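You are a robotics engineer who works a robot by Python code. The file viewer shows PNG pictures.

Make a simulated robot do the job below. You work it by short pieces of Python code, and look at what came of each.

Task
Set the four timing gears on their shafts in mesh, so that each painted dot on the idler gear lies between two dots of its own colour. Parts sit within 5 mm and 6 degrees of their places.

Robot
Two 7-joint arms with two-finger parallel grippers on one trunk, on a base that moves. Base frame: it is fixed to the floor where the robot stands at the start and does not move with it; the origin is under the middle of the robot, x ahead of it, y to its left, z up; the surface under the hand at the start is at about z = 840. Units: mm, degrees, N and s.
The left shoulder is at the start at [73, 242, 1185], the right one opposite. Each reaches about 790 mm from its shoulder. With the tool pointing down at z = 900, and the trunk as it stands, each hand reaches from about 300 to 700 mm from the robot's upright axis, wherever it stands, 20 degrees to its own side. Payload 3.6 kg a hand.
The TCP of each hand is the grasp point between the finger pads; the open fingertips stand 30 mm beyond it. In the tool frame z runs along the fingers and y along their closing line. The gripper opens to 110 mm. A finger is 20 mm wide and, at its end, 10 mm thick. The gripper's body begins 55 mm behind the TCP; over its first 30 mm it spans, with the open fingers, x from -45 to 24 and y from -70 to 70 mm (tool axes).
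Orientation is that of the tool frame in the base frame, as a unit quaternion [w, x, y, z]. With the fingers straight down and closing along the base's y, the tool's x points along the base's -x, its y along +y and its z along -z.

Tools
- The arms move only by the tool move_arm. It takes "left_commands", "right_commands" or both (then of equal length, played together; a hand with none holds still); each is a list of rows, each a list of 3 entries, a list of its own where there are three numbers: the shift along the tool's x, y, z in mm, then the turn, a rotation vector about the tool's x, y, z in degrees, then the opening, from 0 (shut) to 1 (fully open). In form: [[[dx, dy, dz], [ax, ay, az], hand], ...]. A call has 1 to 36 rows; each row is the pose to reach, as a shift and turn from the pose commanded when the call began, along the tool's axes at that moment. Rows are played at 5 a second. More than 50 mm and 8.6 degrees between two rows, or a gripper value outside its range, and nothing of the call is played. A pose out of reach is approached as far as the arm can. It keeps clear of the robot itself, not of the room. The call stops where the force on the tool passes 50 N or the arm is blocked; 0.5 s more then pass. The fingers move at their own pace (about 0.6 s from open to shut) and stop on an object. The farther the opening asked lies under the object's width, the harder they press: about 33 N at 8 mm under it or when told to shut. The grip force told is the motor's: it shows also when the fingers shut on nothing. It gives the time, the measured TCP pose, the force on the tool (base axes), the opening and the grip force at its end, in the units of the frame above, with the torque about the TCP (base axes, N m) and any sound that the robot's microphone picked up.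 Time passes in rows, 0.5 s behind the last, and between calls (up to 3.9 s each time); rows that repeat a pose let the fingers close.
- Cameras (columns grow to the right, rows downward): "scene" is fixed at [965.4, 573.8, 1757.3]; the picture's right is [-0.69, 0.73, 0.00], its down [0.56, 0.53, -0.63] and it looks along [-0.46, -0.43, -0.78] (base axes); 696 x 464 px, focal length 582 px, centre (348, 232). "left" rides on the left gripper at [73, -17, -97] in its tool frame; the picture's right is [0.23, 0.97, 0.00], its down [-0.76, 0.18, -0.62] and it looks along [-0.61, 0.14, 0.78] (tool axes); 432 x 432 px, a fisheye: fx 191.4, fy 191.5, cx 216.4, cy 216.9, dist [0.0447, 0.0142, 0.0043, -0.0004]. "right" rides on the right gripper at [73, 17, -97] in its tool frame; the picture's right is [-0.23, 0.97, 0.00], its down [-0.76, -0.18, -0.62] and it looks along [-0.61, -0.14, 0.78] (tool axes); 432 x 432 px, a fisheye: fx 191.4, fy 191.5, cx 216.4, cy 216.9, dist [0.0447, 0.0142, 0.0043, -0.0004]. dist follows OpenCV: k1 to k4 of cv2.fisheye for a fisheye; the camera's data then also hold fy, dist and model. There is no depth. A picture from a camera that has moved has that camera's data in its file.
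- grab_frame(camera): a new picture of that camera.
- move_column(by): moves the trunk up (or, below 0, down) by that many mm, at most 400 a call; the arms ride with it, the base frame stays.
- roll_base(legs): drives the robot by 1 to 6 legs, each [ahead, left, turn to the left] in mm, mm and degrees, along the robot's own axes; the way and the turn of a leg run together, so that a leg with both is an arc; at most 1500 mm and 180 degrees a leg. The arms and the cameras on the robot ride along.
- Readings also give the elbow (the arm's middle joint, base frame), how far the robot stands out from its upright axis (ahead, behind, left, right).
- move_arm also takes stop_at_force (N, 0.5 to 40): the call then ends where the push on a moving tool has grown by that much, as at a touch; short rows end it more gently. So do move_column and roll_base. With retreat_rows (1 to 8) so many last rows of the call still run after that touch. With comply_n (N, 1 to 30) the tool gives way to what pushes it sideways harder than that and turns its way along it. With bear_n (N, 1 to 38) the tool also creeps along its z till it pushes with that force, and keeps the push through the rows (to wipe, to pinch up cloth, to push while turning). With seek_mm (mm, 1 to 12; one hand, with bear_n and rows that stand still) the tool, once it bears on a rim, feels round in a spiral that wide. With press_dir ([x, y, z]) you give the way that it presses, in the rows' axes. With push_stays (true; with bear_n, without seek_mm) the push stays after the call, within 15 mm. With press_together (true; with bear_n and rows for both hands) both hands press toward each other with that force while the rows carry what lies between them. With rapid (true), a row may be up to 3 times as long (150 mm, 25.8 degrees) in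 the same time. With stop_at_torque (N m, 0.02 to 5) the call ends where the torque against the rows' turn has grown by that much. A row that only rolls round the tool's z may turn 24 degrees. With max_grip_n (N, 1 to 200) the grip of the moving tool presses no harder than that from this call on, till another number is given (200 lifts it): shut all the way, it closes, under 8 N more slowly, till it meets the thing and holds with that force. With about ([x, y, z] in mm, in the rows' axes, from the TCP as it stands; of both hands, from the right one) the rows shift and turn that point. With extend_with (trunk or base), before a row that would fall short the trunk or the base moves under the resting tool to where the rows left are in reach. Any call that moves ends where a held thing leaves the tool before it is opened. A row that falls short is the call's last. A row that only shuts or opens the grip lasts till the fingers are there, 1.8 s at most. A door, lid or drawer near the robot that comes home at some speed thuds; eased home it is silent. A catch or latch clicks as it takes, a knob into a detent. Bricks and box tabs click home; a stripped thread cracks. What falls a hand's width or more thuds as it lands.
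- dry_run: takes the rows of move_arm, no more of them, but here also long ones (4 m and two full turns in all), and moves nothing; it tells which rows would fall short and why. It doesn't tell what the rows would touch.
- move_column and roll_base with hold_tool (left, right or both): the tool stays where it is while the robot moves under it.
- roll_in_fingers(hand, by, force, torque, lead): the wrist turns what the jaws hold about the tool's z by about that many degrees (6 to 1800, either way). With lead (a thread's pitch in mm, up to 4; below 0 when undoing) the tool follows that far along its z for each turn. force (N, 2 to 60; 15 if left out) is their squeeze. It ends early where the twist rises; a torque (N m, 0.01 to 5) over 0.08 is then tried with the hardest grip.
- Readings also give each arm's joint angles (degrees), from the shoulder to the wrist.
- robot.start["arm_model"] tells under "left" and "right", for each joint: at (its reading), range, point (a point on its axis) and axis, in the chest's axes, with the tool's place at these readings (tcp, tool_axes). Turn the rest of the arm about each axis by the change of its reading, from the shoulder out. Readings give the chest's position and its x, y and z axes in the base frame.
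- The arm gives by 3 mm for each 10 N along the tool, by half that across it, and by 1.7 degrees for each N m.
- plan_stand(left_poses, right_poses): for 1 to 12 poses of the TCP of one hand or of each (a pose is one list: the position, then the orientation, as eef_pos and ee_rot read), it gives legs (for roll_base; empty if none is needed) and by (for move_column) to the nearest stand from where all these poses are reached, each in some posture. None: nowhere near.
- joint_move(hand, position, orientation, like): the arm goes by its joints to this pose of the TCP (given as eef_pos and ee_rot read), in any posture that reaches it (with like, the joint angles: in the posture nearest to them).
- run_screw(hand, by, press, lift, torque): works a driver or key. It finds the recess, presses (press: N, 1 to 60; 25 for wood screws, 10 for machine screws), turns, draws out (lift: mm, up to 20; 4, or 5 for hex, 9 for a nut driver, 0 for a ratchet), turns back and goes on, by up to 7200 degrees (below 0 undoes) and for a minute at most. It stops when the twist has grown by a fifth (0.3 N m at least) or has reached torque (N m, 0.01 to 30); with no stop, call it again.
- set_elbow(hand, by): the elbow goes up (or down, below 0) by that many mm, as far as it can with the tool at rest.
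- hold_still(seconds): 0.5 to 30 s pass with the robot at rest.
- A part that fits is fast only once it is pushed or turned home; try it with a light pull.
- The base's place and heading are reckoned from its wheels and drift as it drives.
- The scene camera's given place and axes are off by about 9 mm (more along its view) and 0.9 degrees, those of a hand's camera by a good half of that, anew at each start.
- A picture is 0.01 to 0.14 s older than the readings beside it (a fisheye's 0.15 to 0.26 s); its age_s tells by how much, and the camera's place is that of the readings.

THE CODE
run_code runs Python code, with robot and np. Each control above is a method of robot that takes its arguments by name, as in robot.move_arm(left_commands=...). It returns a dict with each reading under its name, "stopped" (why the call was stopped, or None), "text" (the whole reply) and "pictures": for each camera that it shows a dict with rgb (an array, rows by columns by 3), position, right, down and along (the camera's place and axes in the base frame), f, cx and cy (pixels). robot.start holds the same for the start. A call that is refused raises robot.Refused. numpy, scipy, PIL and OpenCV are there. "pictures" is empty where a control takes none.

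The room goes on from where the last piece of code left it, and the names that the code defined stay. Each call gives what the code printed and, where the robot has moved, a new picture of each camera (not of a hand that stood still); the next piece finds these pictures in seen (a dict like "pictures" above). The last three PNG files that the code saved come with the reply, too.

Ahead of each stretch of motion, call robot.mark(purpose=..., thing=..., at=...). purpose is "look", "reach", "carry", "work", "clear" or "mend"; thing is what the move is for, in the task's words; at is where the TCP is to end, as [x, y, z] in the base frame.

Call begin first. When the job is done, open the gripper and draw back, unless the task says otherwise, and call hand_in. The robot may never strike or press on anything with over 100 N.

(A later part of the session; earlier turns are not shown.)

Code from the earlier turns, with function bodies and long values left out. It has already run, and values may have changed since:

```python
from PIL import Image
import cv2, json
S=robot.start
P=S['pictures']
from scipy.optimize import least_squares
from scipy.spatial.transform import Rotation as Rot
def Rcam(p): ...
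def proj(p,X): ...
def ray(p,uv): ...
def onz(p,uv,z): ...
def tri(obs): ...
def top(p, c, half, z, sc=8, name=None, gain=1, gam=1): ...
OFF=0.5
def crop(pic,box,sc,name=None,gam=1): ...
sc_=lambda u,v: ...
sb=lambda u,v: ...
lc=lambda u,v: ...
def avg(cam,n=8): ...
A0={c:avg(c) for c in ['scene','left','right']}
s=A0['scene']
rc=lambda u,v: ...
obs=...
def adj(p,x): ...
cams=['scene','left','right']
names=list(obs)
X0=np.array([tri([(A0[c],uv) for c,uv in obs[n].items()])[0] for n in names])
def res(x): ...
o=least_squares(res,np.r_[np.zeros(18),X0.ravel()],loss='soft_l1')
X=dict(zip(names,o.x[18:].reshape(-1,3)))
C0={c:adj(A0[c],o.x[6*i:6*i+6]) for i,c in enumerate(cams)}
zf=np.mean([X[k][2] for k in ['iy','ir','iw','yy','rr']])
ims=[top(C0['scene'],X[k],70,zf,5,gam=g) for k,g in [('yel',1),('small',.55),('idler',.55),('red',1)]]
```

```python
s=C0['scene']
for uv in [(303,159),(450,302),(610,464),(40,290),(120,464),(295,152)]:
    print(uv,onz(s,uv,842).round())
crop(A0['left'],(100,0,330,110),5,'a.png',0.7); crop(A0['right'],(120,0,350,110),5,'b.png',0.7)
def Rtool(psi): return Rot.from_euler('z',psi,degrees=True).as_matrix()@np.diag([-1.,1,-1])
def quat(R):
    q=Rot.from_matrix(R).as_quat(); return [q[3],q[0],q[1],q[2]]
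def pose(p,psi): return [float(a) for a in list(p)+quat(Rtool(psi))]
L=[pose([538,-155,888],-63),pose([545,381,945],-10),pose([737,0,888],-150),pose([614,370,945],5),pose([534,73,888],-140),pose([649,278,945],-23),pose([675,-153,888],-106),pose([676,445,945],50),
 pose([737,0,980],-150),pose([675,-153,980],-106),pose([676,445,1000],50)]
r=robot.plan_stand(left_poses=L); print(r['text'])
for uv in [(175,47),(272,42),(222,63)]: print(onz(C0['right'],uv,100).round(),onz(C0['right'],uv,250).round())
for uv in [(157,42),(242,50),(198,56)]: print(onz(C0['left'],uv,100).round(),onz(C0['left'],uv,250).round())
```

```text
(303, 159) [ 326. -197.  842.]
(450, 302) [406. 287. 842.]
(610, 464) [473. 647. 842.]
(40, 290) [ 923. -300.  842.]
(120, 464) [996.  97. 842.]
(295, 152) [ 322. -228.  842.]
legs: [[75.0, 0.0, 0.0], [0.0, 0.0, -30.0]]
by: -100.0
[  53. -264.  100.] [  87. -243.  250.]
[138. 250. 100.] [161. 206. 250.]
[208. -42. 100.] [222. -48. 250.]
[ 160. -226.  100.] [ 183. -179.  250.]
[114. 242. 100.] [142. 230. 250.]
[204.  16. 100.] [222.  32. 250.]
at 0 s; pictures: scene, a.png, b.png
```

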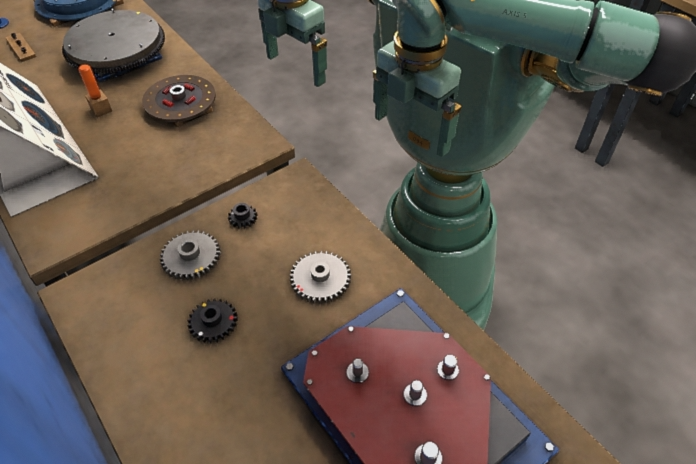

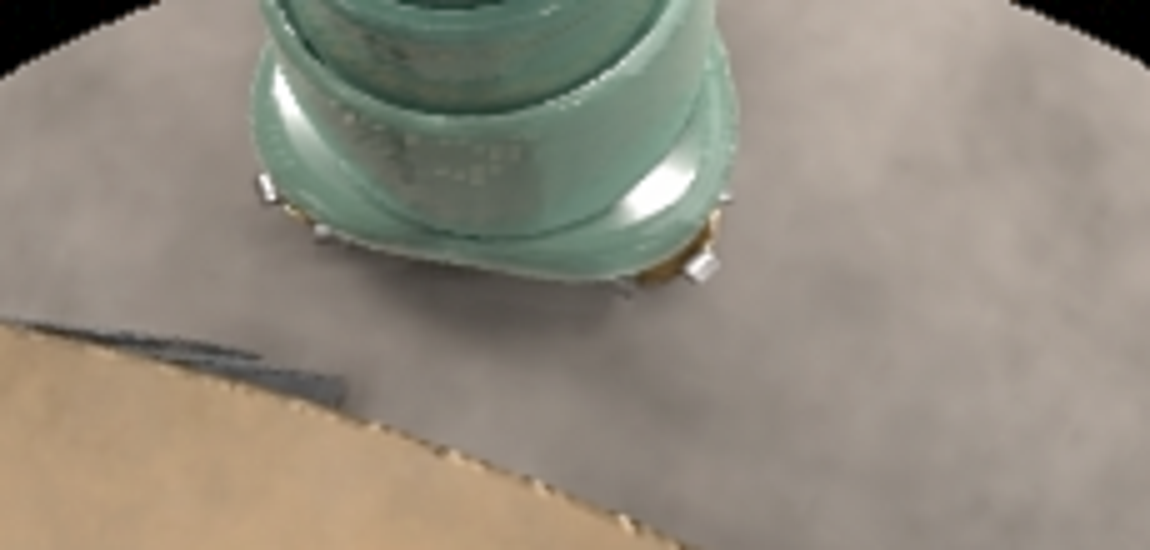

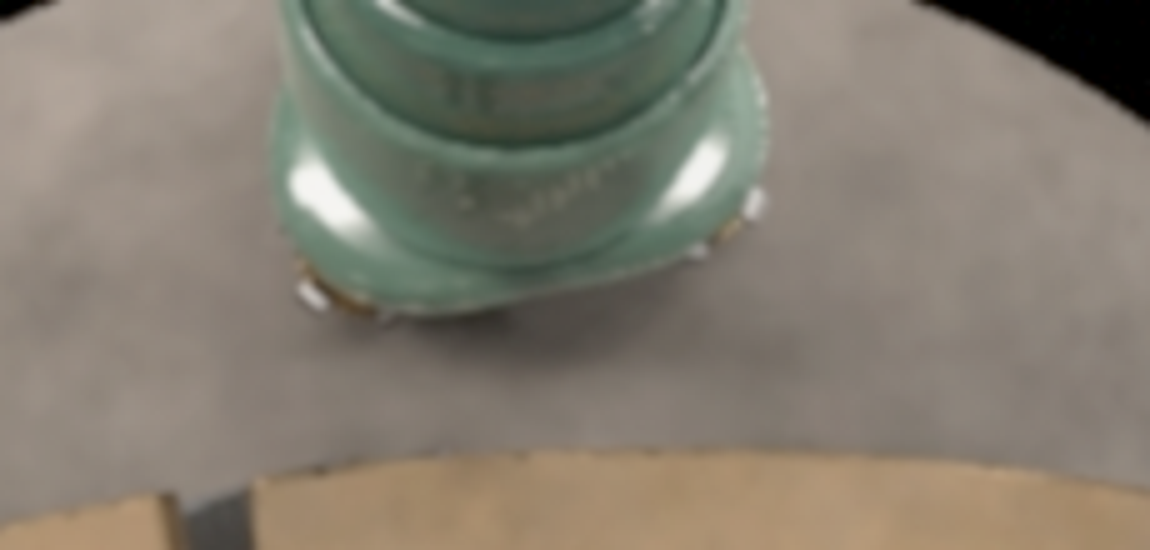

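```python
AM=S['arm_model']['left']
q0=np.array(AM['at']); lim=np.array(AM['range']); pts=np.array(AM['point']); axs=np.array(AM['axis']); axs/=np.linalg.norm(axs,axis=1,keepdims=True)
def fk(q):
    R=np.eye(3); t=np.zeros(3); J=[]; Pp=[]
    for i in range(7):
        a=R@axs[i]; p=R@pts[i]+t; J.append(a); Pp.append(p)
        th=np.radians(q[i]-q0[i]); K=np.array([[0,-a[2],a[1]],[a[2],0,-a[0]],[-a[1],a[0],0]])
        Ri=np.eye(3)+np.sin(th)*K+(1-np.cos(th))*K@K
        R=Ri@R; t=Ri@(t-p)+p
    return R@np.array(AM['tcp'])+t, R@np.array(AM['tool_axes']).T, np.array(J), np.array(Pp)
def chest(bx,by,h,cp=S['chest position'],ca=S['chest axes']):
    Rz=Rot.from_euler('z',h,degrees=True).as_matrix()
    return Rz@np.array(cp)+[bx,by,0], Rz@np.array(ca).T
def ik(q,p,R,ch,it=40,null=0.0):
    cp,cR=ch; p=cR.T@(np.array(p)-cp); R=cR.T@R; q=np.array(q,float)
    for _ in range(it):
        t,Rr,a,Pp=fk(q)
        e=np.r_[(p-t)/200,Rot.from_matrix(R@Rr.T).as_rotvec()]
        J=np.vstack([np.cross(a,t-Pp).T/200,a.T])
        mid=lim.mean(1); hw=(lim[:,1]-lim[:,0])/2; u=(q-mid)/hw
        g=-null*u**5
        Ji=J.T@np.linalg.inv(J@J.T+1e-3*np.eye(6))
        dq=Ji@e+(np.eye(7)-Ji@J)@g
        q=np.clip(q+np.degrees(np.clip(dq,-.2,.2)),lim[:,0],lim[:,1])
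    t,Rr,a,Pp=fk(q)
    return q,np.linalg.norm(p-t),np.degrees(Rot.from_matrix(R@Rr.T).magnitude()),cR@Pp[3]+cp
ch=chest(0,0,0); t,R,_,_=fk(q0); print(ch[1]@t+ch[0],(ch[1]@R).round(3))
seq=[([538,-155,888],-63),([545,381,945],-10),([737,0,888],-150),([614,370,945],5),([534,73,888],-140),([649,278,945],-23),([675,-153,888],-106),([676,445,945],50)]
def sim(bx,by,h,seq,null=0.1):
    ch=chest(bx,by,h); q=q0.copy(); p=ch[1]@fk(q)[0]+ch[0]; ps=h
    for p1,ps1 in seq:
        worst=0
        for s_ in np.linspace(0,1,16)[1:]:
            pp=p+(np.array(p1)-p)*s_+np.array([0,0,80*np.sin(np.pi*s_)])
            q,e,ea,el=ik(q,pp,Rtool(ps+(ps1-ps)*s_),ch,8,null); worst=max(worst,e)
        print(p1,ps1,q.round(),round(e,1),round(ea,1),round(worst,1),el.round())
        p=np.array(p1,float); ps=ps1
for st in [(75,0,-30),(90,-40,-15),(100,-80,-10)]:
    print(st); sim(*st,seq)
```

```text
[ 412.70772  163.8     1208.58684] [[-1.    -0.001  0.002]
 [-0.001  1.    -0.001]
 [-0.002 -0.001 -1.   ]]
(75, 0, -30)
[538, -155, 888] -63 [ 86.  27. -93.  96. 108. -99.  68.] 0.0 0.0 0.0 [ 563.  130. 1122.]
[545, 381, 945] -10 [ 83. 121. -92. 119. 115. -86.  43.] 0.0 0.0 0.0 [ 289.  484. 1222.]
[737, 0, 888] -150 [  74.   43.  -69.   72.  106. -107.  -59.] 0.0 0.0 0.0 [ 555.  224. 1095.]
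[614, 370, 945] 5 [ 73. 109. -82. 106. 118. -86.  57.] 0.0 0.0 0.0 [ 356.  470. 1221.]
[534, 73, 888] -140 [  61.   69.  -70.  129.  102. -104.  -19.] 0.0 0.0 0.0 [ 500.  359. 1109.]
[649, 278, 945] -23 [ 65.  95. -68. 106. 117. -93.  46.] 0.0 0.0 0.0 [ 419.  443. 1196.]
[675, -153, 888] -106 [  80.   22.  -77.   64.  106. -107.   -2.] 0.0 0.0 0.0 [ 553.  109. 1097.]
[676, 445, 945] 50 [ 79. 100. -85.  79. 123. -92.  85.] 0.0 0.0 0.0 [ 394.  457. 1198.]
(90, -40, -15)
[538, -155, 888] -63 [  85.   12.  -93.   89.  109. -101.   61.] 0.0 0.0 0.0 [ 525.  132. 1115.]
[545, 381, 945] -10 [ 84. 100. -87. 112. 116. -94.  45.] 0.0 0.0 0.0 [ 281.  483. 1194.]
[737, 0, 888] -150 [  80.   23.  -74.   58.  105. -106.  -68.] 0.0 0.0 0.0 [ 524.  194. 1098.]
[614, 370, 945] 5 [ 85.  88. -85.  98. 118. -98.  60.] 0.0 0.0 0.0 [ 344.  465. 1178.]
[534, 73, 888] -140 [  74.   54.  -83.  122.  104. -105.  -25.] 0.0 0.0 0.0 [ 468.  353. 1105.]
[649, 278, 945] -23 [  87.   75.  -85.   97.  118. -101.   46.] 0.0 0.0 0.0 [ 405.  430. 1166.]
[675, -153, 888] -106 [  82.    3.  -80.   50.  105. -105.  -12.] 0.0 0.0 0.0 [ 512.   84. 1104.]
[676, 445, 945] 50 [  85.   78.  -83.   68.  121. -100.   86.] 0.0 0.0 0.0 [ 389.  441. 1168.]
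(100, -80, -10)
[538, -155, 888] -63 [  86.   12.  -94.   93.  108. -101.   60.] 0.0 0.0 0.0 [ 519.  131. 1116.]
[545, 381, 945] -10 [ 84.  95. -86. 106. 117. -95.  40.] 0.0 0.0 0.0 [ 270.  455. 1188.]
[737, 0, 888] -150 [  80.   21.  -75.   58.  105. -106.  -72.] 0.0 0.0 0.0 [ 513.  182. 1098.]
[614, 370, 945] 5 [ 86.  82. -85.  91. 119. -99.  54.] 0.0 0.0 0.0 [ 335.  435. 1173.]
[534, 73, 888] -140 [  75.   54.  -84.  121.  104. -104.  -30.] 0.0 0.0 0.0 [ 442.  346. 1107.]
[649, 278, 945] -23 [  88.   71.  -86.   92.  118. -102.   41.] 0.0 0.0 0.0 [ 390.  404. 1164.]
[675, -153, 888] -106 [  82.    3.  -81.   54.  105. -105.  -12.] 0.0 0.0 0.0 [ 509.   83. 1102.]
[676, 445, 945] 50 [  86.   70.  -81.   58.  120. -102.   79.] 0.0 0.0 0.0 [ 391.  404. 1161.]
at 0 s; pictures: none, as the robot has not moved
```

```python
robot.mark(purpose="reach",thing="small timing gear (white dots)",at=[519,-67,1208])
r=robot.roll_base(legs=[[80,10,-30]])
print(r['text'])
LOG=[]
def Rq(q): return Rot.from_quat([q[1],q[2],q[3],q[0]]).as_matrix()
def snap(r,n=4,tag=''):
    p=avg('left',n); p['tp']=np.array(r['left_eef_pos']); p['tR']=Rq(r['left_ee_rot']); p['tag']=tag; p['gap']=r['left_finger_gap']; LOG.append(p)
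    print(len(LOG)-1,'cam in tool',(p['tR'].T@(p['position']-p['tp'])).round(2),'sd',round(p['sd'],2))
    return p
p=snap(r,6,'afterbase')
crop(p,(60,100,432,300),4,'a.png',0.8);
```

```text
t: 2.1
left_eef_pos: [515.1, -79.7, 1208.1]
left_ee_rot: [0.0, 0.262, 0.965, 0.0]
left_wrist_force: [-0.9, -0.2, 0.8]
left_torque: [0.0, -0.02, 0.0]
left_finger_gap: 110.1
left_grasp_force: 0.0
left_joint angles: [141.2, 38.2, -103.8, 106.0, 163.9, -115.7, 103.7]
left_elbow: [517.1, 209.2, 1355.0]
right_eef_pos: [363.0, -308.5, 1184.3]
right_ee_rot: [-0.001, 0.262, 0.965, 0.0]
right_wrist_force: [0.3, -0.5, 0.6]
right_torque: [0.01, -0.01, 0.0]
right_finger_gap: 110.0
right_grasp_force: 0.1
right_joint angles: [135.6, 32.0, -98.2, 108.8, -92.9, 111.7, -141.4]
right_elbow: [136.6, -491.3, 1350.6]
trunk travel left (down, up): [-301.0, 462.0]
robot x, y, heading: [75.0, -9.3, -30.7]
stands out: [467.0, 321.0, 481.0, 445.0]
chest position: [123.2, -37.7, 1188.1]
chest axes: [[0.8526, -0.5014, -0.147], [0.5069, 0.862, -0.0001], [0.1267, -0.0744, 0.9891]]
0 cam in tool [ 73.37 -16.81 -95.9 ] sd 4.75
at 2 s; pictures: scene, right, left, a.png
```

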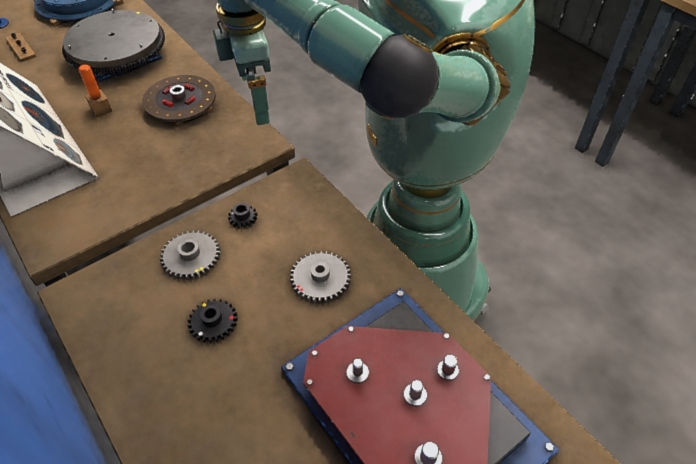

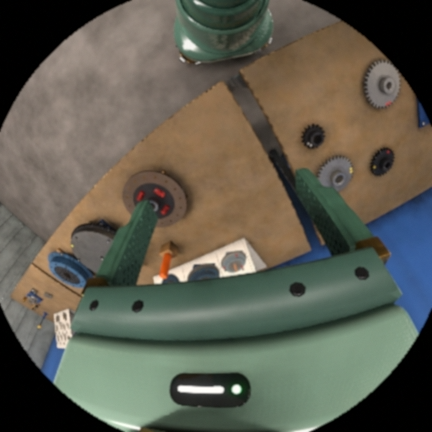

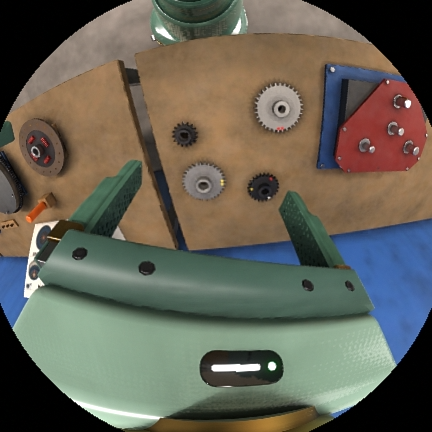

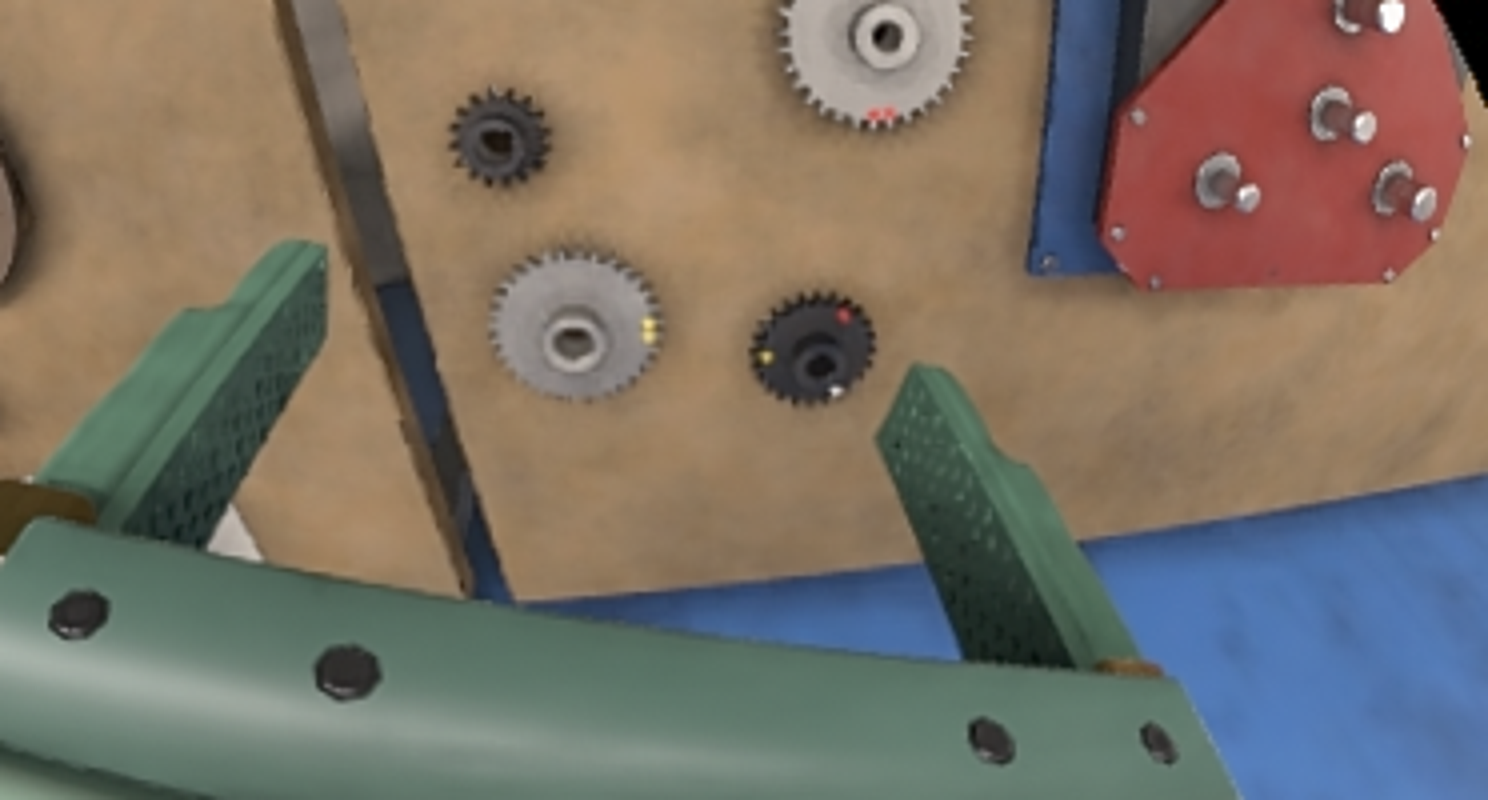

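```python
print(onz(p,(60+498/4,100+141/4),873),onz(p,(60+574/4,100+342/4),873),onz(p,(60+821/4,100+367/4),873),onz(p,(60+886/4,100+35/4),873))
ST={'r':r}
def cur():
    r=ST['r']; return np.array(r['left_eef_pos']),Rq(r['left_ee_rot'])
def yaw(R): 
    return np.degrees(np.arctan2(-R[1,0],-R[0,0]))
def rows_from(poses,base=None):
    p0,R0=base if base is not None else cur()
    out=[]
    for p,R,g in poses:
        out.append([[float(a) for a in R0.T@(np.array(p)-p0)],[float(a) for a in np.degrees(Rot.from_matrix(R0.T@R).as_rotvec())],float(g)])
    return out
def ease(n,a=0.25):
    # trapezoid speed profile, 0..1
    t=np.arange(1,n+1)/n; v=1/(1-a)
    return np.where(t<a,v*t*t/(2*a),np.where(t>1-a,1-v*(1-t)**2/(2*a),v*(t-a/2)))
def path(way,psi0,psi1,g0,g1,vmax=42,wmax=8.0,turn=(0,1),gspan=(0,1),n=None):
    # way: bezier control points (first = current)
    from scipy.special import comb
    way=np.array(way,float); k=len(way)-1; u=np.linspace(0,1,400)
    B=sum(comb(k,i)*((u**i*(1-u)**(k-i))[:,None])*way[i] for i in range(k+1))
    L=np.r_[0,np.cumsum(np.linalg.norm(np.diff(B,axis=0),axis=1))]
    p0,R0=cur(); tilt=Rot.from_matrix(R0@Rtool(psi0).T).as_rotvec()
    for n in range(n or 2,37):
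        s=ease(n,0.2); pp=np.stack([np.interp(s*L[-1],L,B[:,j]) for j in range(3)],1)
        st=np.clip((s-turn[0])/(turn[1]-turn[0]),0,1); ps=psi0+(psi1-psi0)*st
        if np.max(np.diff(np.r_[0,s]))*L[-1]<=vmax and np.max(np.abs(np.diff(np.r_[psi0,ps])))<=wmax: break
    gg=g0+(g1-g0)*np.clip((s-gspan[0])/(gspan[1]-gspan[0]),0,1)
    return [(pp[i],Rot.from_rotvec(tilt*(1-s[i])).as_matrix()@Rtool(ps[i]),gg[i]) for i in range(n)]
def show(r):
    print('stopped',r['stopped'],'t',r['t'],'pos',r['left_eef_pos'],'yaw',round(yaw(Rq(r['left_ee_rot'])),2),'zax',Rq(r['left_ee_rot'])[:,2].round(4),'F',r['left_wrist_force'],'T',r['left_torque'],'gap',r['left_finger_gap'],'grip',r['left_grasp_force'],'q',r['left_joint angles'])
def go(poses,base=None,**kw):
    r=robot.move_arm(left_commands=rows_from(poses,base),**kw); ST['r']=r; ST['cmd']=poses[-1]; show(r)
    extra=[l for l in r['text'].split('\n') if not l.startswith(('left_','right_','t:','trunk','robot x','stands','chest'))]
    print(extra); return r
p0,R0=cur()
pp=path([p0,[535,-150,1100],[537,-156,950]],yaw(R0),-63,1,0.65)
print(len(pp)); print(robot.dry_run(left_commands=rows_from(pp))['text'])
```

```text
[ 525.65914543 -159.08062951  873.        ] [ 663.07615575 -161.2526354   873.        ] [727.88529545 -10.48969522 873.        ] [526.33657479  63.89629442 873.        ]
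9
every row is in reach
at 2 s; pictures: scene
```

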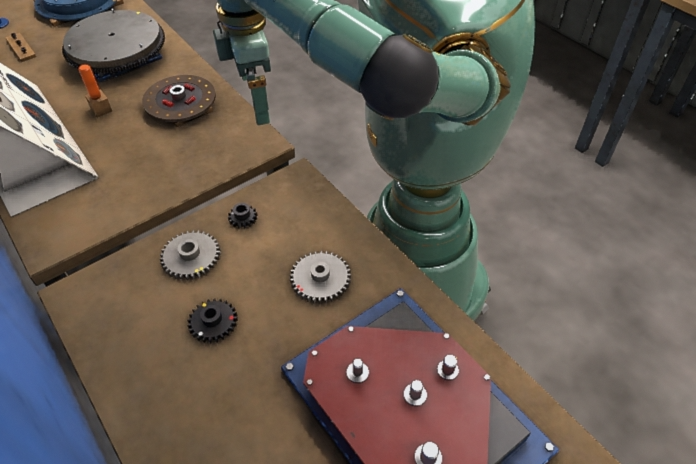

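```python
robot.mark(purpose="reach",thing="small timing gear (white dots)",at=[529,-158,950])
pp=path([p0,[528,-152,1100],[529,-158,950]],yaw(R0),-63,1,0.65)
r=go(pp)
p=snap(r,6,'above small')
crop(p,(120,90,320,270),6,'a.png',0.7);
```

```text
stopped None t 4.7 pos [529.5, -157.0, 949.5] yaw -63.09 zax [ 0.0024 -0.0038 -1.    ] F [-0.2, 0.1, 0.2] T [0.03, 0.03, -0.01] gap 72.0 grip 0.0 q [99.8, 29.2, -99.7, 103.8, 118.1, -96.8, 71.2]
["left joints allow a turn about the tool's z of: [270.0, -130.0]"]
1 cam in tool [ 73.38 -17.67 -96.63] sd 1.84
at 5 s; pictures: scene, left, a.png
```

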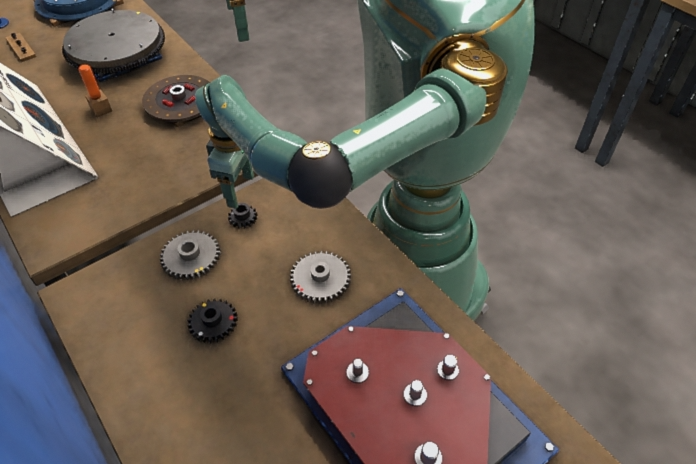

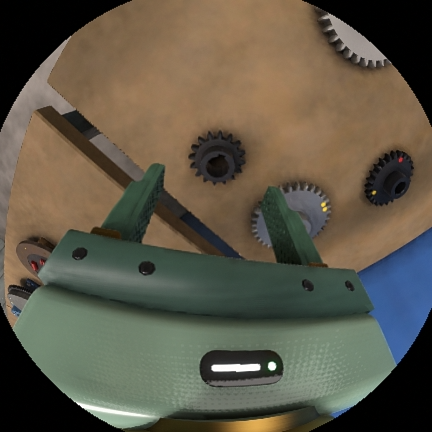

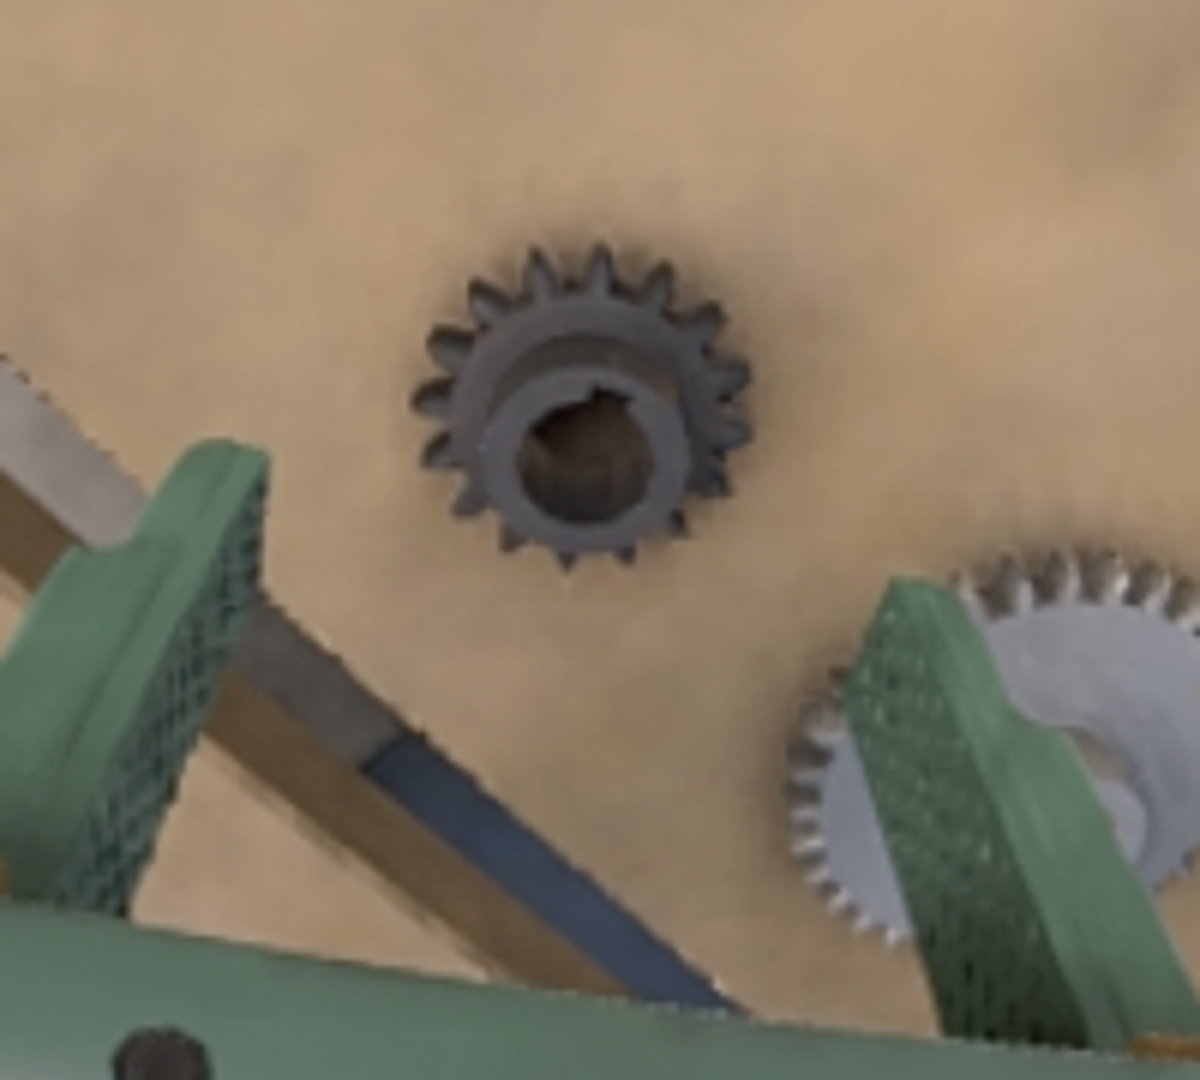

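```python
Rn=np.stack([S['pictures']['left'][k] for k in ['right','down','along']],1)
Rn0=np.diag([-1.,1,-1]).T@Rn
for i,p in enumerate(LOG): print((p['tR'].T@Rcam(p)).round(4))
crop(LOG[1],(300,0,432,260),5,'a.png',0.7)
crop(LOG[0],(160,60,432,220),5,'b.png',0.7)
a=crop(LOG[1],(140,155,180,200),14,gam=.7); b=crop(LOG[1],(255,178,295,223),14,gam=.7); c=crop(LOG[0],(115,150,155,195),14,gam=.7); d=crop(LOG[0],(270,180,310,225),14,gam=.7)
Image.fromarray(np.vstack([np.hstack([a,b]),np.hstack([c,d])])).save('c.png')
```

```text
[[ 0.227  -0.761  -0.6078]
 [ 0.9739  0.179   0.1396]
 [ 0.0026 -0.6236  0.7817]]
[[ 0.2259 -0.7612 -0.6078]
 [ 0.9741  0.1766  0.1409]
 [ 0.     -0.624   0.7814]]
at 5 s; pictures: a.png, b.png, c.png
```

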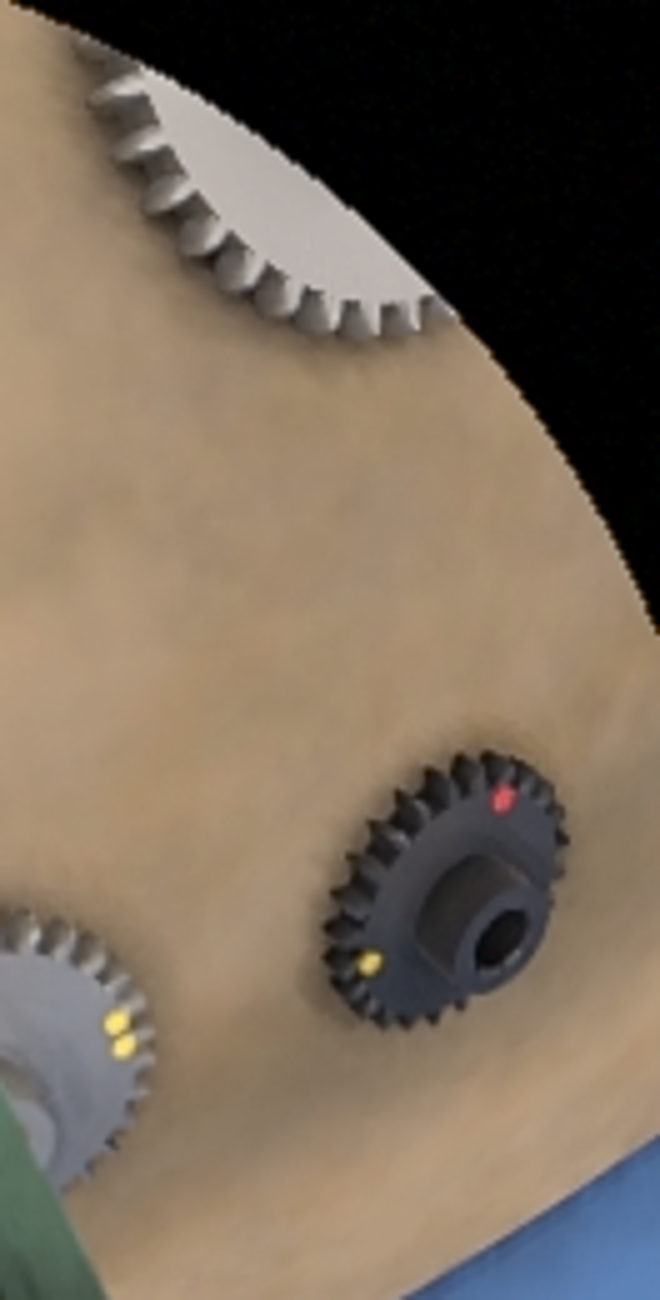

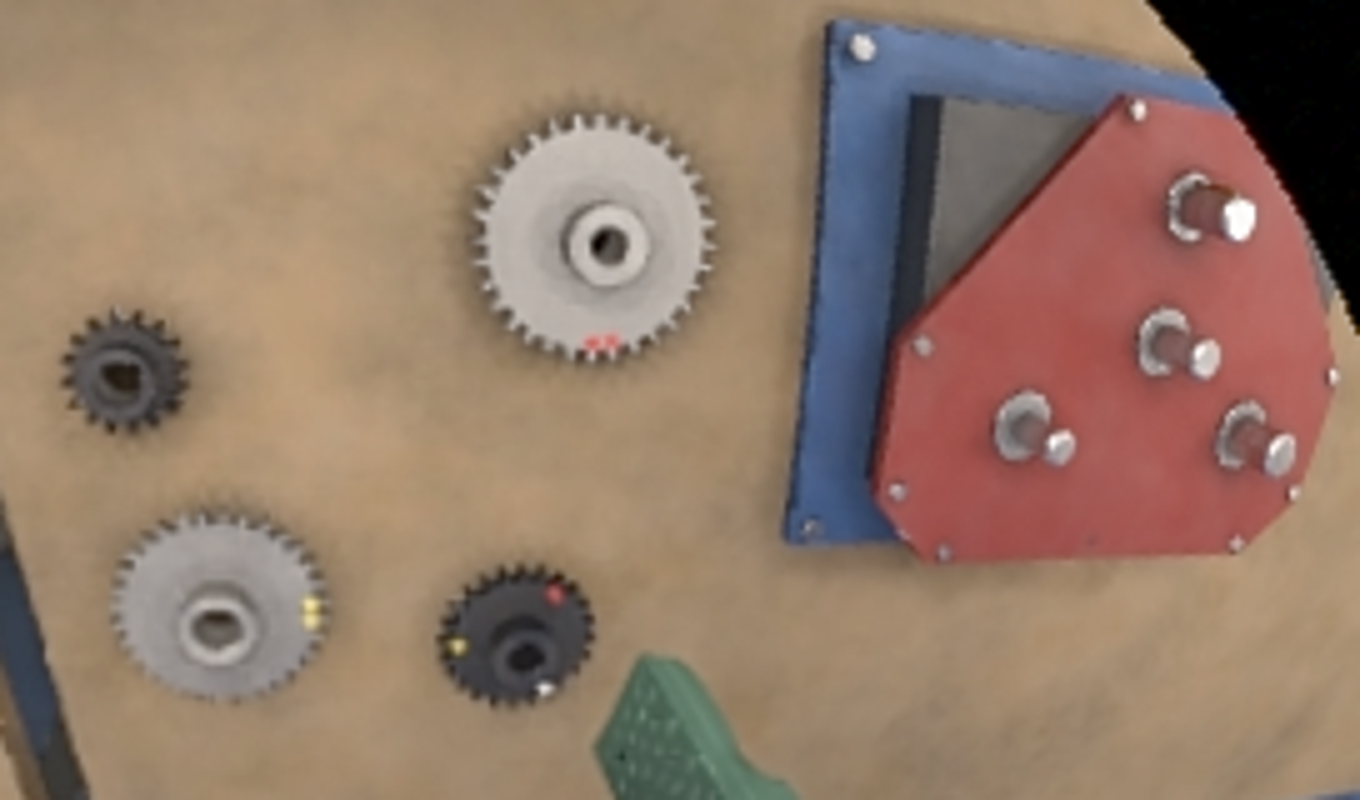

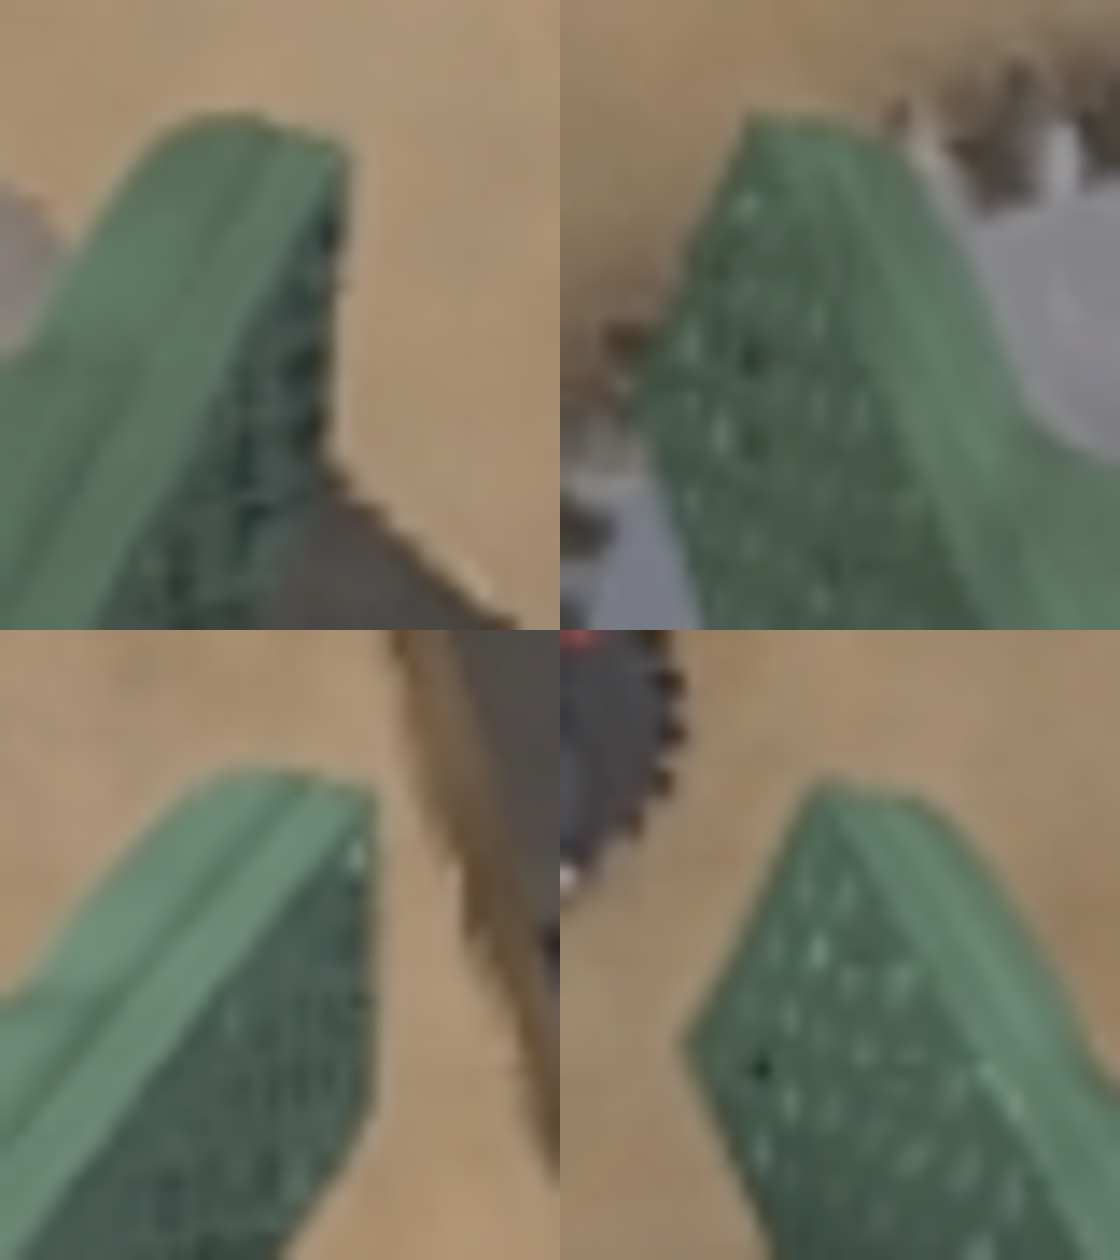

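```python
CT=np.array([73.3,-17.1,-96.6]); RT=np.array([[0.2265,-0.761,-0.6078],[0.974,0.1775,0.1405],[0.0,-0.6238,0.7815]])
U,_,Vt=np.linalg.svd(RT); RT=U@Vt
def mk(p,pos,R):
    q=dict(p); q['position']=pos; q['right'],q['down'],q['along']=R.T; return q
def he(p,x):  # apply hand-eye correction (camera frame)
    R=Rcam(p); return mk(p,p['position']+R@x[:3],R@Rot.from_rotvec(np.radians(x[3:6])).as_matrix())
def toolcam(x):
    return he(mk(LOG[0],CT,RT),x)
def toolpose(p):
    R=Rcam(p)@RT.T; return p['position']-R@CT,R
l0=lambda u,v:(160+u/5,60+v/5); l1=lambda u,v:(300+u/5,v/5)
OB={n:{'scene':obs[n]['scene']} for n in obs}
def add(i,d):
    for n,uv in d.items(): OB.setdefault(n,{})[i]=uv
add(0,dict(red=l0(608,245),small=l0(122,377),yel=l0(217,629),idler=l0(526,657),iy=l0(457,647),ir=l0(555,594),iw=l0(545,688),yy=l0(311,613),rr=l0(603,343),
 sR=l0(1060,446),sI=l0(1205,358),sW=l0(1239,218),sY=l0(1280,454),b1=l0(862,47),b3=l0(923,345),b4=l0(1138,110),b6=l0(897,491),b7=l0(943,553),b8=l0(812,528)))
add(1,dict(small=(120+585/6,90+461/6),idler=l1(502,940),iy=l1(370,963),ir=l1(503,799),yy=l1(121,1034)))
FING=[((10,-36,30),(140+350/14,155+152/14)),((-10,-36,30),(140+325/14,155+450/14)),((10,36,30),(255+190/14,178+112/14)),((-10,36,30),(255+75/14,178+395/14)),
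((10,-55,30),(115+376/14,150+162/14)),((-10,-55,30),(115+374/14,150+470/14)),((10,55,30),(270+255/14,180+145/14)),((-10,55,30),(270+122/14,180+415/14))]
GROUPS=[['red','idler','small','yel'],['sR','sI','sY','sW'],['b3','b4','b5','b6','b7'],['b1','b2','b8'],['iy','ir','iw','yy','rr']]
def BA(verbose=True,sp=0.15,sr=0.03):
    global HE,XX,SC,DV
    names=[n for n in OB if len(OB[n])>1]; views=sorted({v for n in names for v in OB[n] if v!='scene'})
    X0=np.array([tri([(A0['scene'] if c=='scene' else LOG[c],uv) for c,uv in OB[n].items()])[0] for n in names])
    nv=len(views); b=15+6*nv
    def res(x,det=False):
        C={'scene':adj(A0['scene'],x[6:12])}
        for k,v in enumerate(views): C[v]=he(adj(LOG[v],x[15+6*k:21+6*k]),x[:6])
        X=x[b:].reshape(-1,3); r=[]; D={}
        for c in C:
            js=[j for j,n in enumerate(names) if c in OB[n]]
            e=proj(C[c],X[js])-np.array([OB[names[j]][c] for j in js]); r+=list(e.ravel()/0.3); D[c]={names[j]:ee.round(1).tolist() for j,ee in zip(js,e)}
        tc=toolcam(x[:6])
        Fp=np.array([f[0] for f in FING],float); Fp[:,0]*=1+x[12]/10; Fp[:,1]+=np.sign(Fp[:,1])*x[13]; Fp[:,2]+=x[14]
        e=proj(tc,Fp)-np.array([f[1] for f in FING]); r+=list(e.ravel()/0.4); D['f']=e.round(1).tolist()
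        r+=list(x[:6]/[3,3,3,.35,.35,.35])+list(x[6:12]/[12,12,8,.6,.6,1])+list(x[12:15]/[1,1,.7])
        r+=list((x[15:b].reshape(-1,6)/[sp,sp,sp,sr,sr,sr]).ravel())
        z=dict(zip(names,X[:,2]))
        for g in GROUPS:
            zz=np.array([z[k] for k in g if k in z]); 
            if len(zz): r+=list((zz-zz.mean())/0.5)
        return D if det else np.array(r)
    o=least_squares(res,np.r_[np.zeros(b),X0.ravel()],loss='soft_l1')
    HE=o.x[:6]; XX=dict(zip(names,o.x[b:].reshape(-1,3))); SC=o.x[6:12]; DV={v:o.x[15+6*k:21+6*k] for k,v in enumerate(views)}
    cov=np.linalg.inv(o.jac.T@o.jac); sd=np.sqrt(np.diag(cov))
    print('cost',round(o.cost,1),'HE',HE.round(2),'+-',sd[:6].round(2),'scene',SC.round(2),'fing',o.x[12:15].round(2))
    for j,n in enumerate(names): print(n,XX[n].round(1).tolist(),sd[b+3*j:b+3*j+3].round(1))
    if verbose:
        for k,v in res(o.x,True).items(): print(k,v)
        print({v:DV[v].round(2).tolist() for v in DV})
BA(sp=0.4,sr=0.08)
print(toolpose(LOG[1]))
```

```text
cost 26.2 HE [-0.58  3.42 -4.05 -0.21  0.36  0.4 ] +- [0.72 0.75 2.56 0.18 0.24 0.15] scene [ -7.8  -22.35   9.58  -0.71  -0.19  -0.55] fing [-0.11  5.06  0.24]
red [530.0, 67.9, 880.0] [1.7 1.4 3.4]
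idler [730.1, -7.6, 880.5] [2.3 1.5 3.3]
small [530.8, -157.0, 880.4] [1.2 1.4 3.4]
yel [666.0, -158.1, 880.2] [2.  1.6 3.3]
sR [646.0, 269.7, 936.2] [2.3 2.2 3.7]
sI [612.7, 360.9, 936.5] [2.5 2.6 3.7]
sY [675.4, 434.9, 936.5] [2.8 3.  3.8]
sW [544.9, 373.9, 936.5] [2.4 2.6 3.7]
b1 [462.4, 208.8, 866.0] [1.8 1.8 3.7]
b3 [595.8, 207.9, 905.3] [2.1 1.8 3.6]
b4 [497.3, 334.7, 905.5] [2.2 2.4 3.7]
b6 [668.9, 194.5, 905.2] [2.2 1.9 3.6]
b7 [710.4, 224.8, 905.4] [2.4 2.1 3.6]
b8 [702.4, 165.3, 865.8] [2.3 1.9 3.7]
iy [722.9, -40.8, 862.8] [2.2 1.5 3.3]
ir [706.7, 16.6, 862.6] [2.1 1.5 3.3]
iw [764.6, 2.2, 862.8] [2.4 1.6 3.4]
yy [680.1, -111.2, 862.6] [2.  1.4 3.3]
rr [578.4, 62.1, 862.7] [1.8 1.4 3.4]
scene {'red': [-0.1, -0.2], 'idler': [0.1, 0.1], 'small': [0.2, 0.1], 'yel': [-0.0, -0.1], 'sR': [0.0, -0.1], 'sI': [0.0, 0.0], 'sY': [0.1, -0.0], 'sW': [-0.0, 0.0], 'b1': [0.1, 0.1], 'b3': [-0.0, -0.0], 'b4': [-0.0, 0.1], 'b6': [-0.0, -0.1], 'b7': [-0.0, 0.0], 'b8': [0.1, -0.1], 'iy': [-0.0, 0.0], 'ir': [-0.2, -0.1], 'iw': [-0.0, 0.1], 'yy': [0.0, 0.0], 'rr': [-0.1, 0.0]}
0 {'red': [0.3, 0.0], 'idler': [-0.1, 0.2], 'small': [-0.2, 1.2], 'yel': [0.1, 0.0], 'sR': [0.1, 0.2], 'sI': [-0.1, -0.0], 'sY': [-0.2, 0.1], 'sW': [0.0, -0.1], 'b1': [-0.1, -0.0], 'b3': [0.0, 0.0], 'b4': [-0.1, -0.1], 'b6': [0.1, 0.0], 'b7': [0.0, -0.1], 'b8': [0.0, 0.2], 'iy': [0.2, -0.4], 'ir': [0.0, -0.0], 'iw': [-0.1, -0.1], 'yy': [0.2, -0.3], 'rr': [0.1, -0.1]}
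1 {'idler': [-0.1, -0.0], 'small': [-0.0, -0.1], 'iy': [-0.0, 0.1], 'ir': [0.1, -0.1], 'yy': [-0.0, 0.2]}
f [[0.6, -0.6], [0.3, 0.3], [-0.4, 0.1], [-0.6, -0.7], [-0.3, -0.1], [-0.6, 0.1], [0.2, 0.8], [0.5, -0.1]]
{0: [0.08, 0.21, -0.02, 0.05, -0.01, 0.05], 1: [-0.07, -0.19, 0.0, -0.03, 0.0, -0.03]}
(array([ 528.9641662 , -157.19640872,  949.54473779]), array([[-4.52143647e-01,  8.91940760e-01,  2.79347734e-03],
       [ 8.91933835e-01,  4.52151466e-01, -3.61748120e-03],
       [-4.48965381e-03,  8.55975810e-04, -9.99989555e-01]]))
at 5 s; pictures: none, as the robot has not moved
```

```python
for x in [np.zeros(6),HE]:
    tc=toolcam(x); print(tc['position'])
    for f in FING:
        d=ray(tc,f[1]); a=tc['position']+d*(30-tc['position'][2])/d[2]; b=tc['position']+d*(f[0][1]-tc['position'][1])/d[1]
        print(f[0],a.round(1),b.round(1))
# right hand for comparison
pr=dict(A0['right']); Rr=Rq(S['right_ee_rot']); pr=mk(pr,Rr.T@(pr['position']-S['right_eef_pos']),Rr.T@Rcam(pr))
crop(A0['right'],(120,150,340,260),6,'a.png',.7)
crop(A0['scene'],(240,0,480,170),5,'b.png',.7);
```

```text
[ 73.3 -17.1 -96.6]
(10, -36, 30) [ 12.4 -41.1  30. ] [ 25.4 -36.    3. ]
(-10, -36, 30) [ -5.8 -41.   30. ] [ 10.7 -36.    3.6]
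(10, 36, 30) [13.6 37.9 30. ] [15.7 36.  25.6]
(-10, 36, 30) [-6.  38.4 30. ] [-2.6 36.  24.5]
(10, -55, 30) [ 12.7 -58.8  30. ] [ 18.2 -55.   18.5]
(-10, -55, 30) [ -6.  -58.5  30. ] [  0.7 -55.   19.4]
(10, 55, 30) [14.1 55.2 30. ] [14.3 55.  29.6]
(-10, 55, 30) [-5.5 55.3 30. ] [-5.2 55.  29.4]
[  73.02917151  -17.63276392 -101.89707424]
(10, -36, 30) [  9.5 -41.4  30. ] [ 24.  -36.   -0.1]
(-10, -36, 30) [ -9.5 -41.3  30. ] [  9.  -36.    0.4]
(10, 36, 30) [10.2 41.2 30. ] [15.8 36.  18.3]
(-10, 36, 30) [-10.3  41.7  30. ] [-2.3 36.  17.4]
(10, -55, 30) [  9.9 -59.7  30. ] [ 17.  -55.   15.1]
(-10, -55, 30) [ -9.5 -59.5  30. ] [ -0.7 -55.   15.9]
(10, 55, 30) [10.6 59.4 30. ] [14.2 55.  22.5]
(-10, 55, 30) [-9.9 59.5 30. ] [-5.1 55.  22.3]
at 5 s; pictures: a.png, b.png
```

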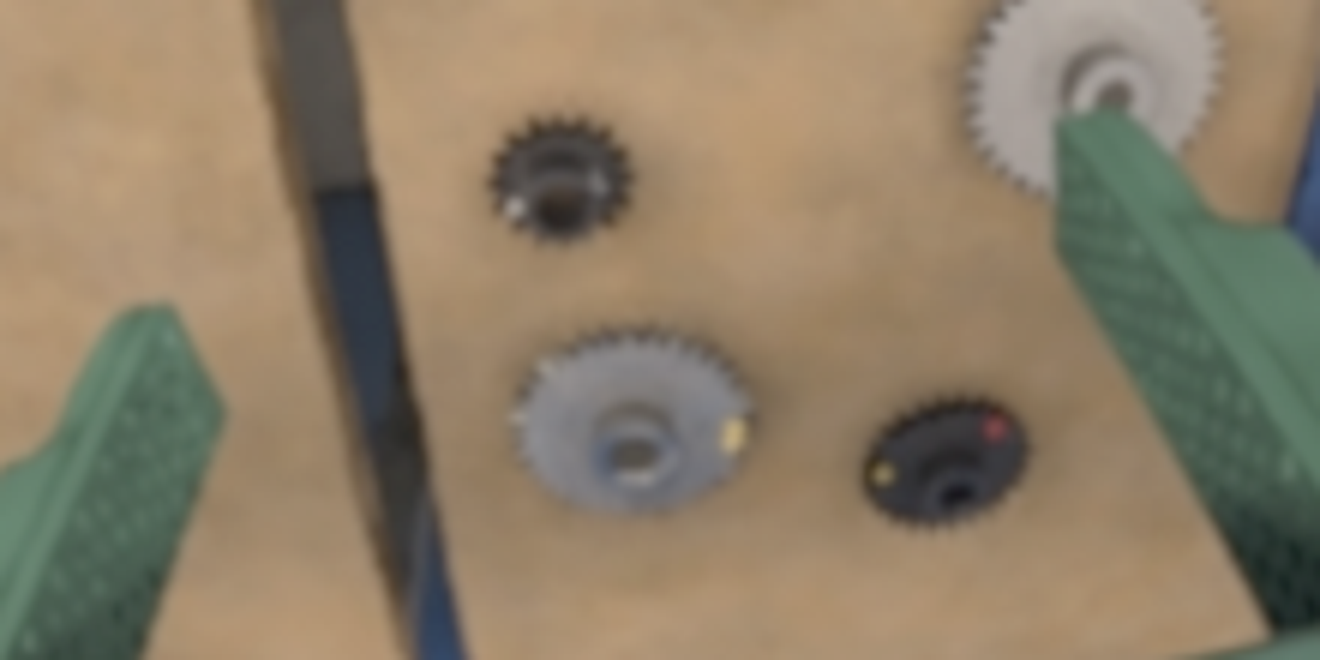

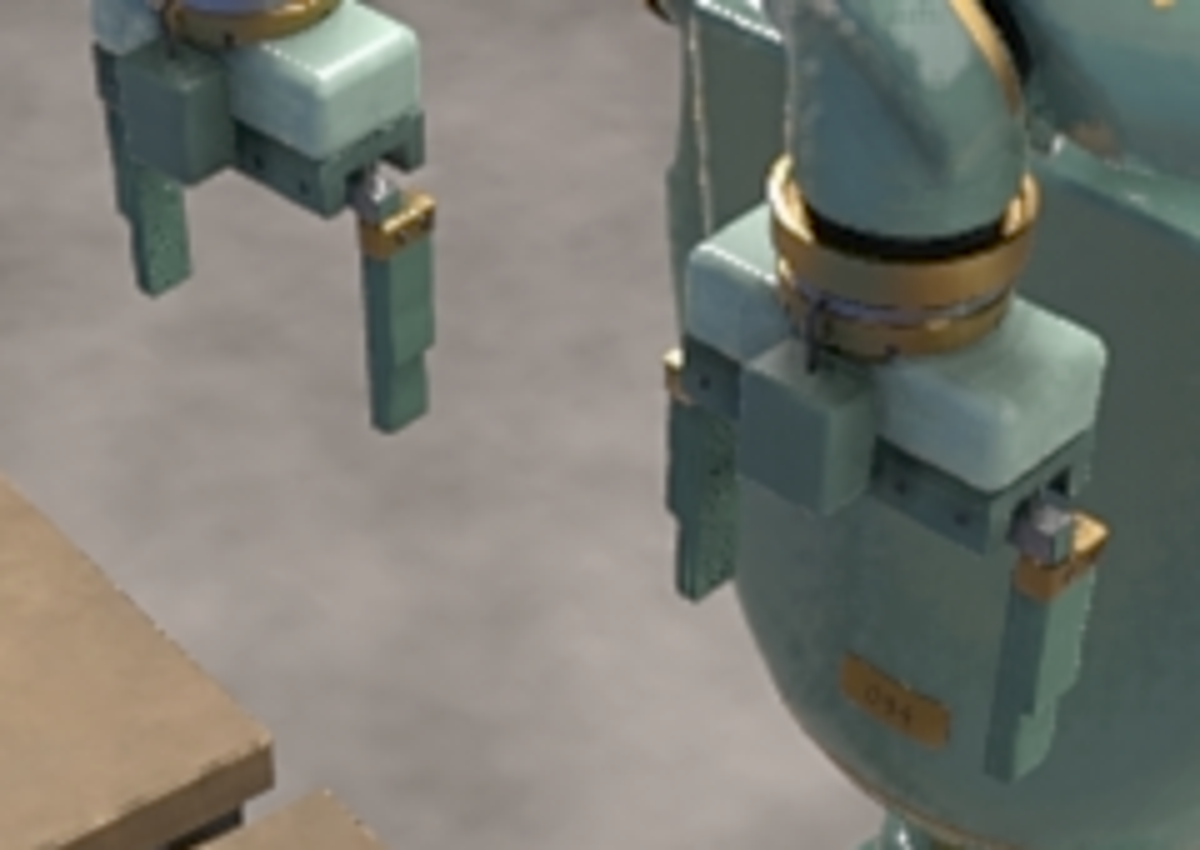

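```python
g=robot.grab_frame(camera='left'); print(g['text']); print(g.keys())
p=avg('left',6); print(p['position'],LOG[1]['position'],p['age_s'],p['sd'])
a=crop(p,(120,110,320,230),6,gam=.7); b=crop(LOG[1],(120,110,320,230),6,gam=.7)
Image.fromarray(np.vstack([a,b])).save('a.png')
```

```text
taken
dict_keys(['stopped', 'text', 'taken', 'pictures'])
[ 480.3  -99.2 1045.8] [ 480.3  -99.2 1045.8] 0.207 3.3686263332656696
at 5 s; pictures: a.png
```

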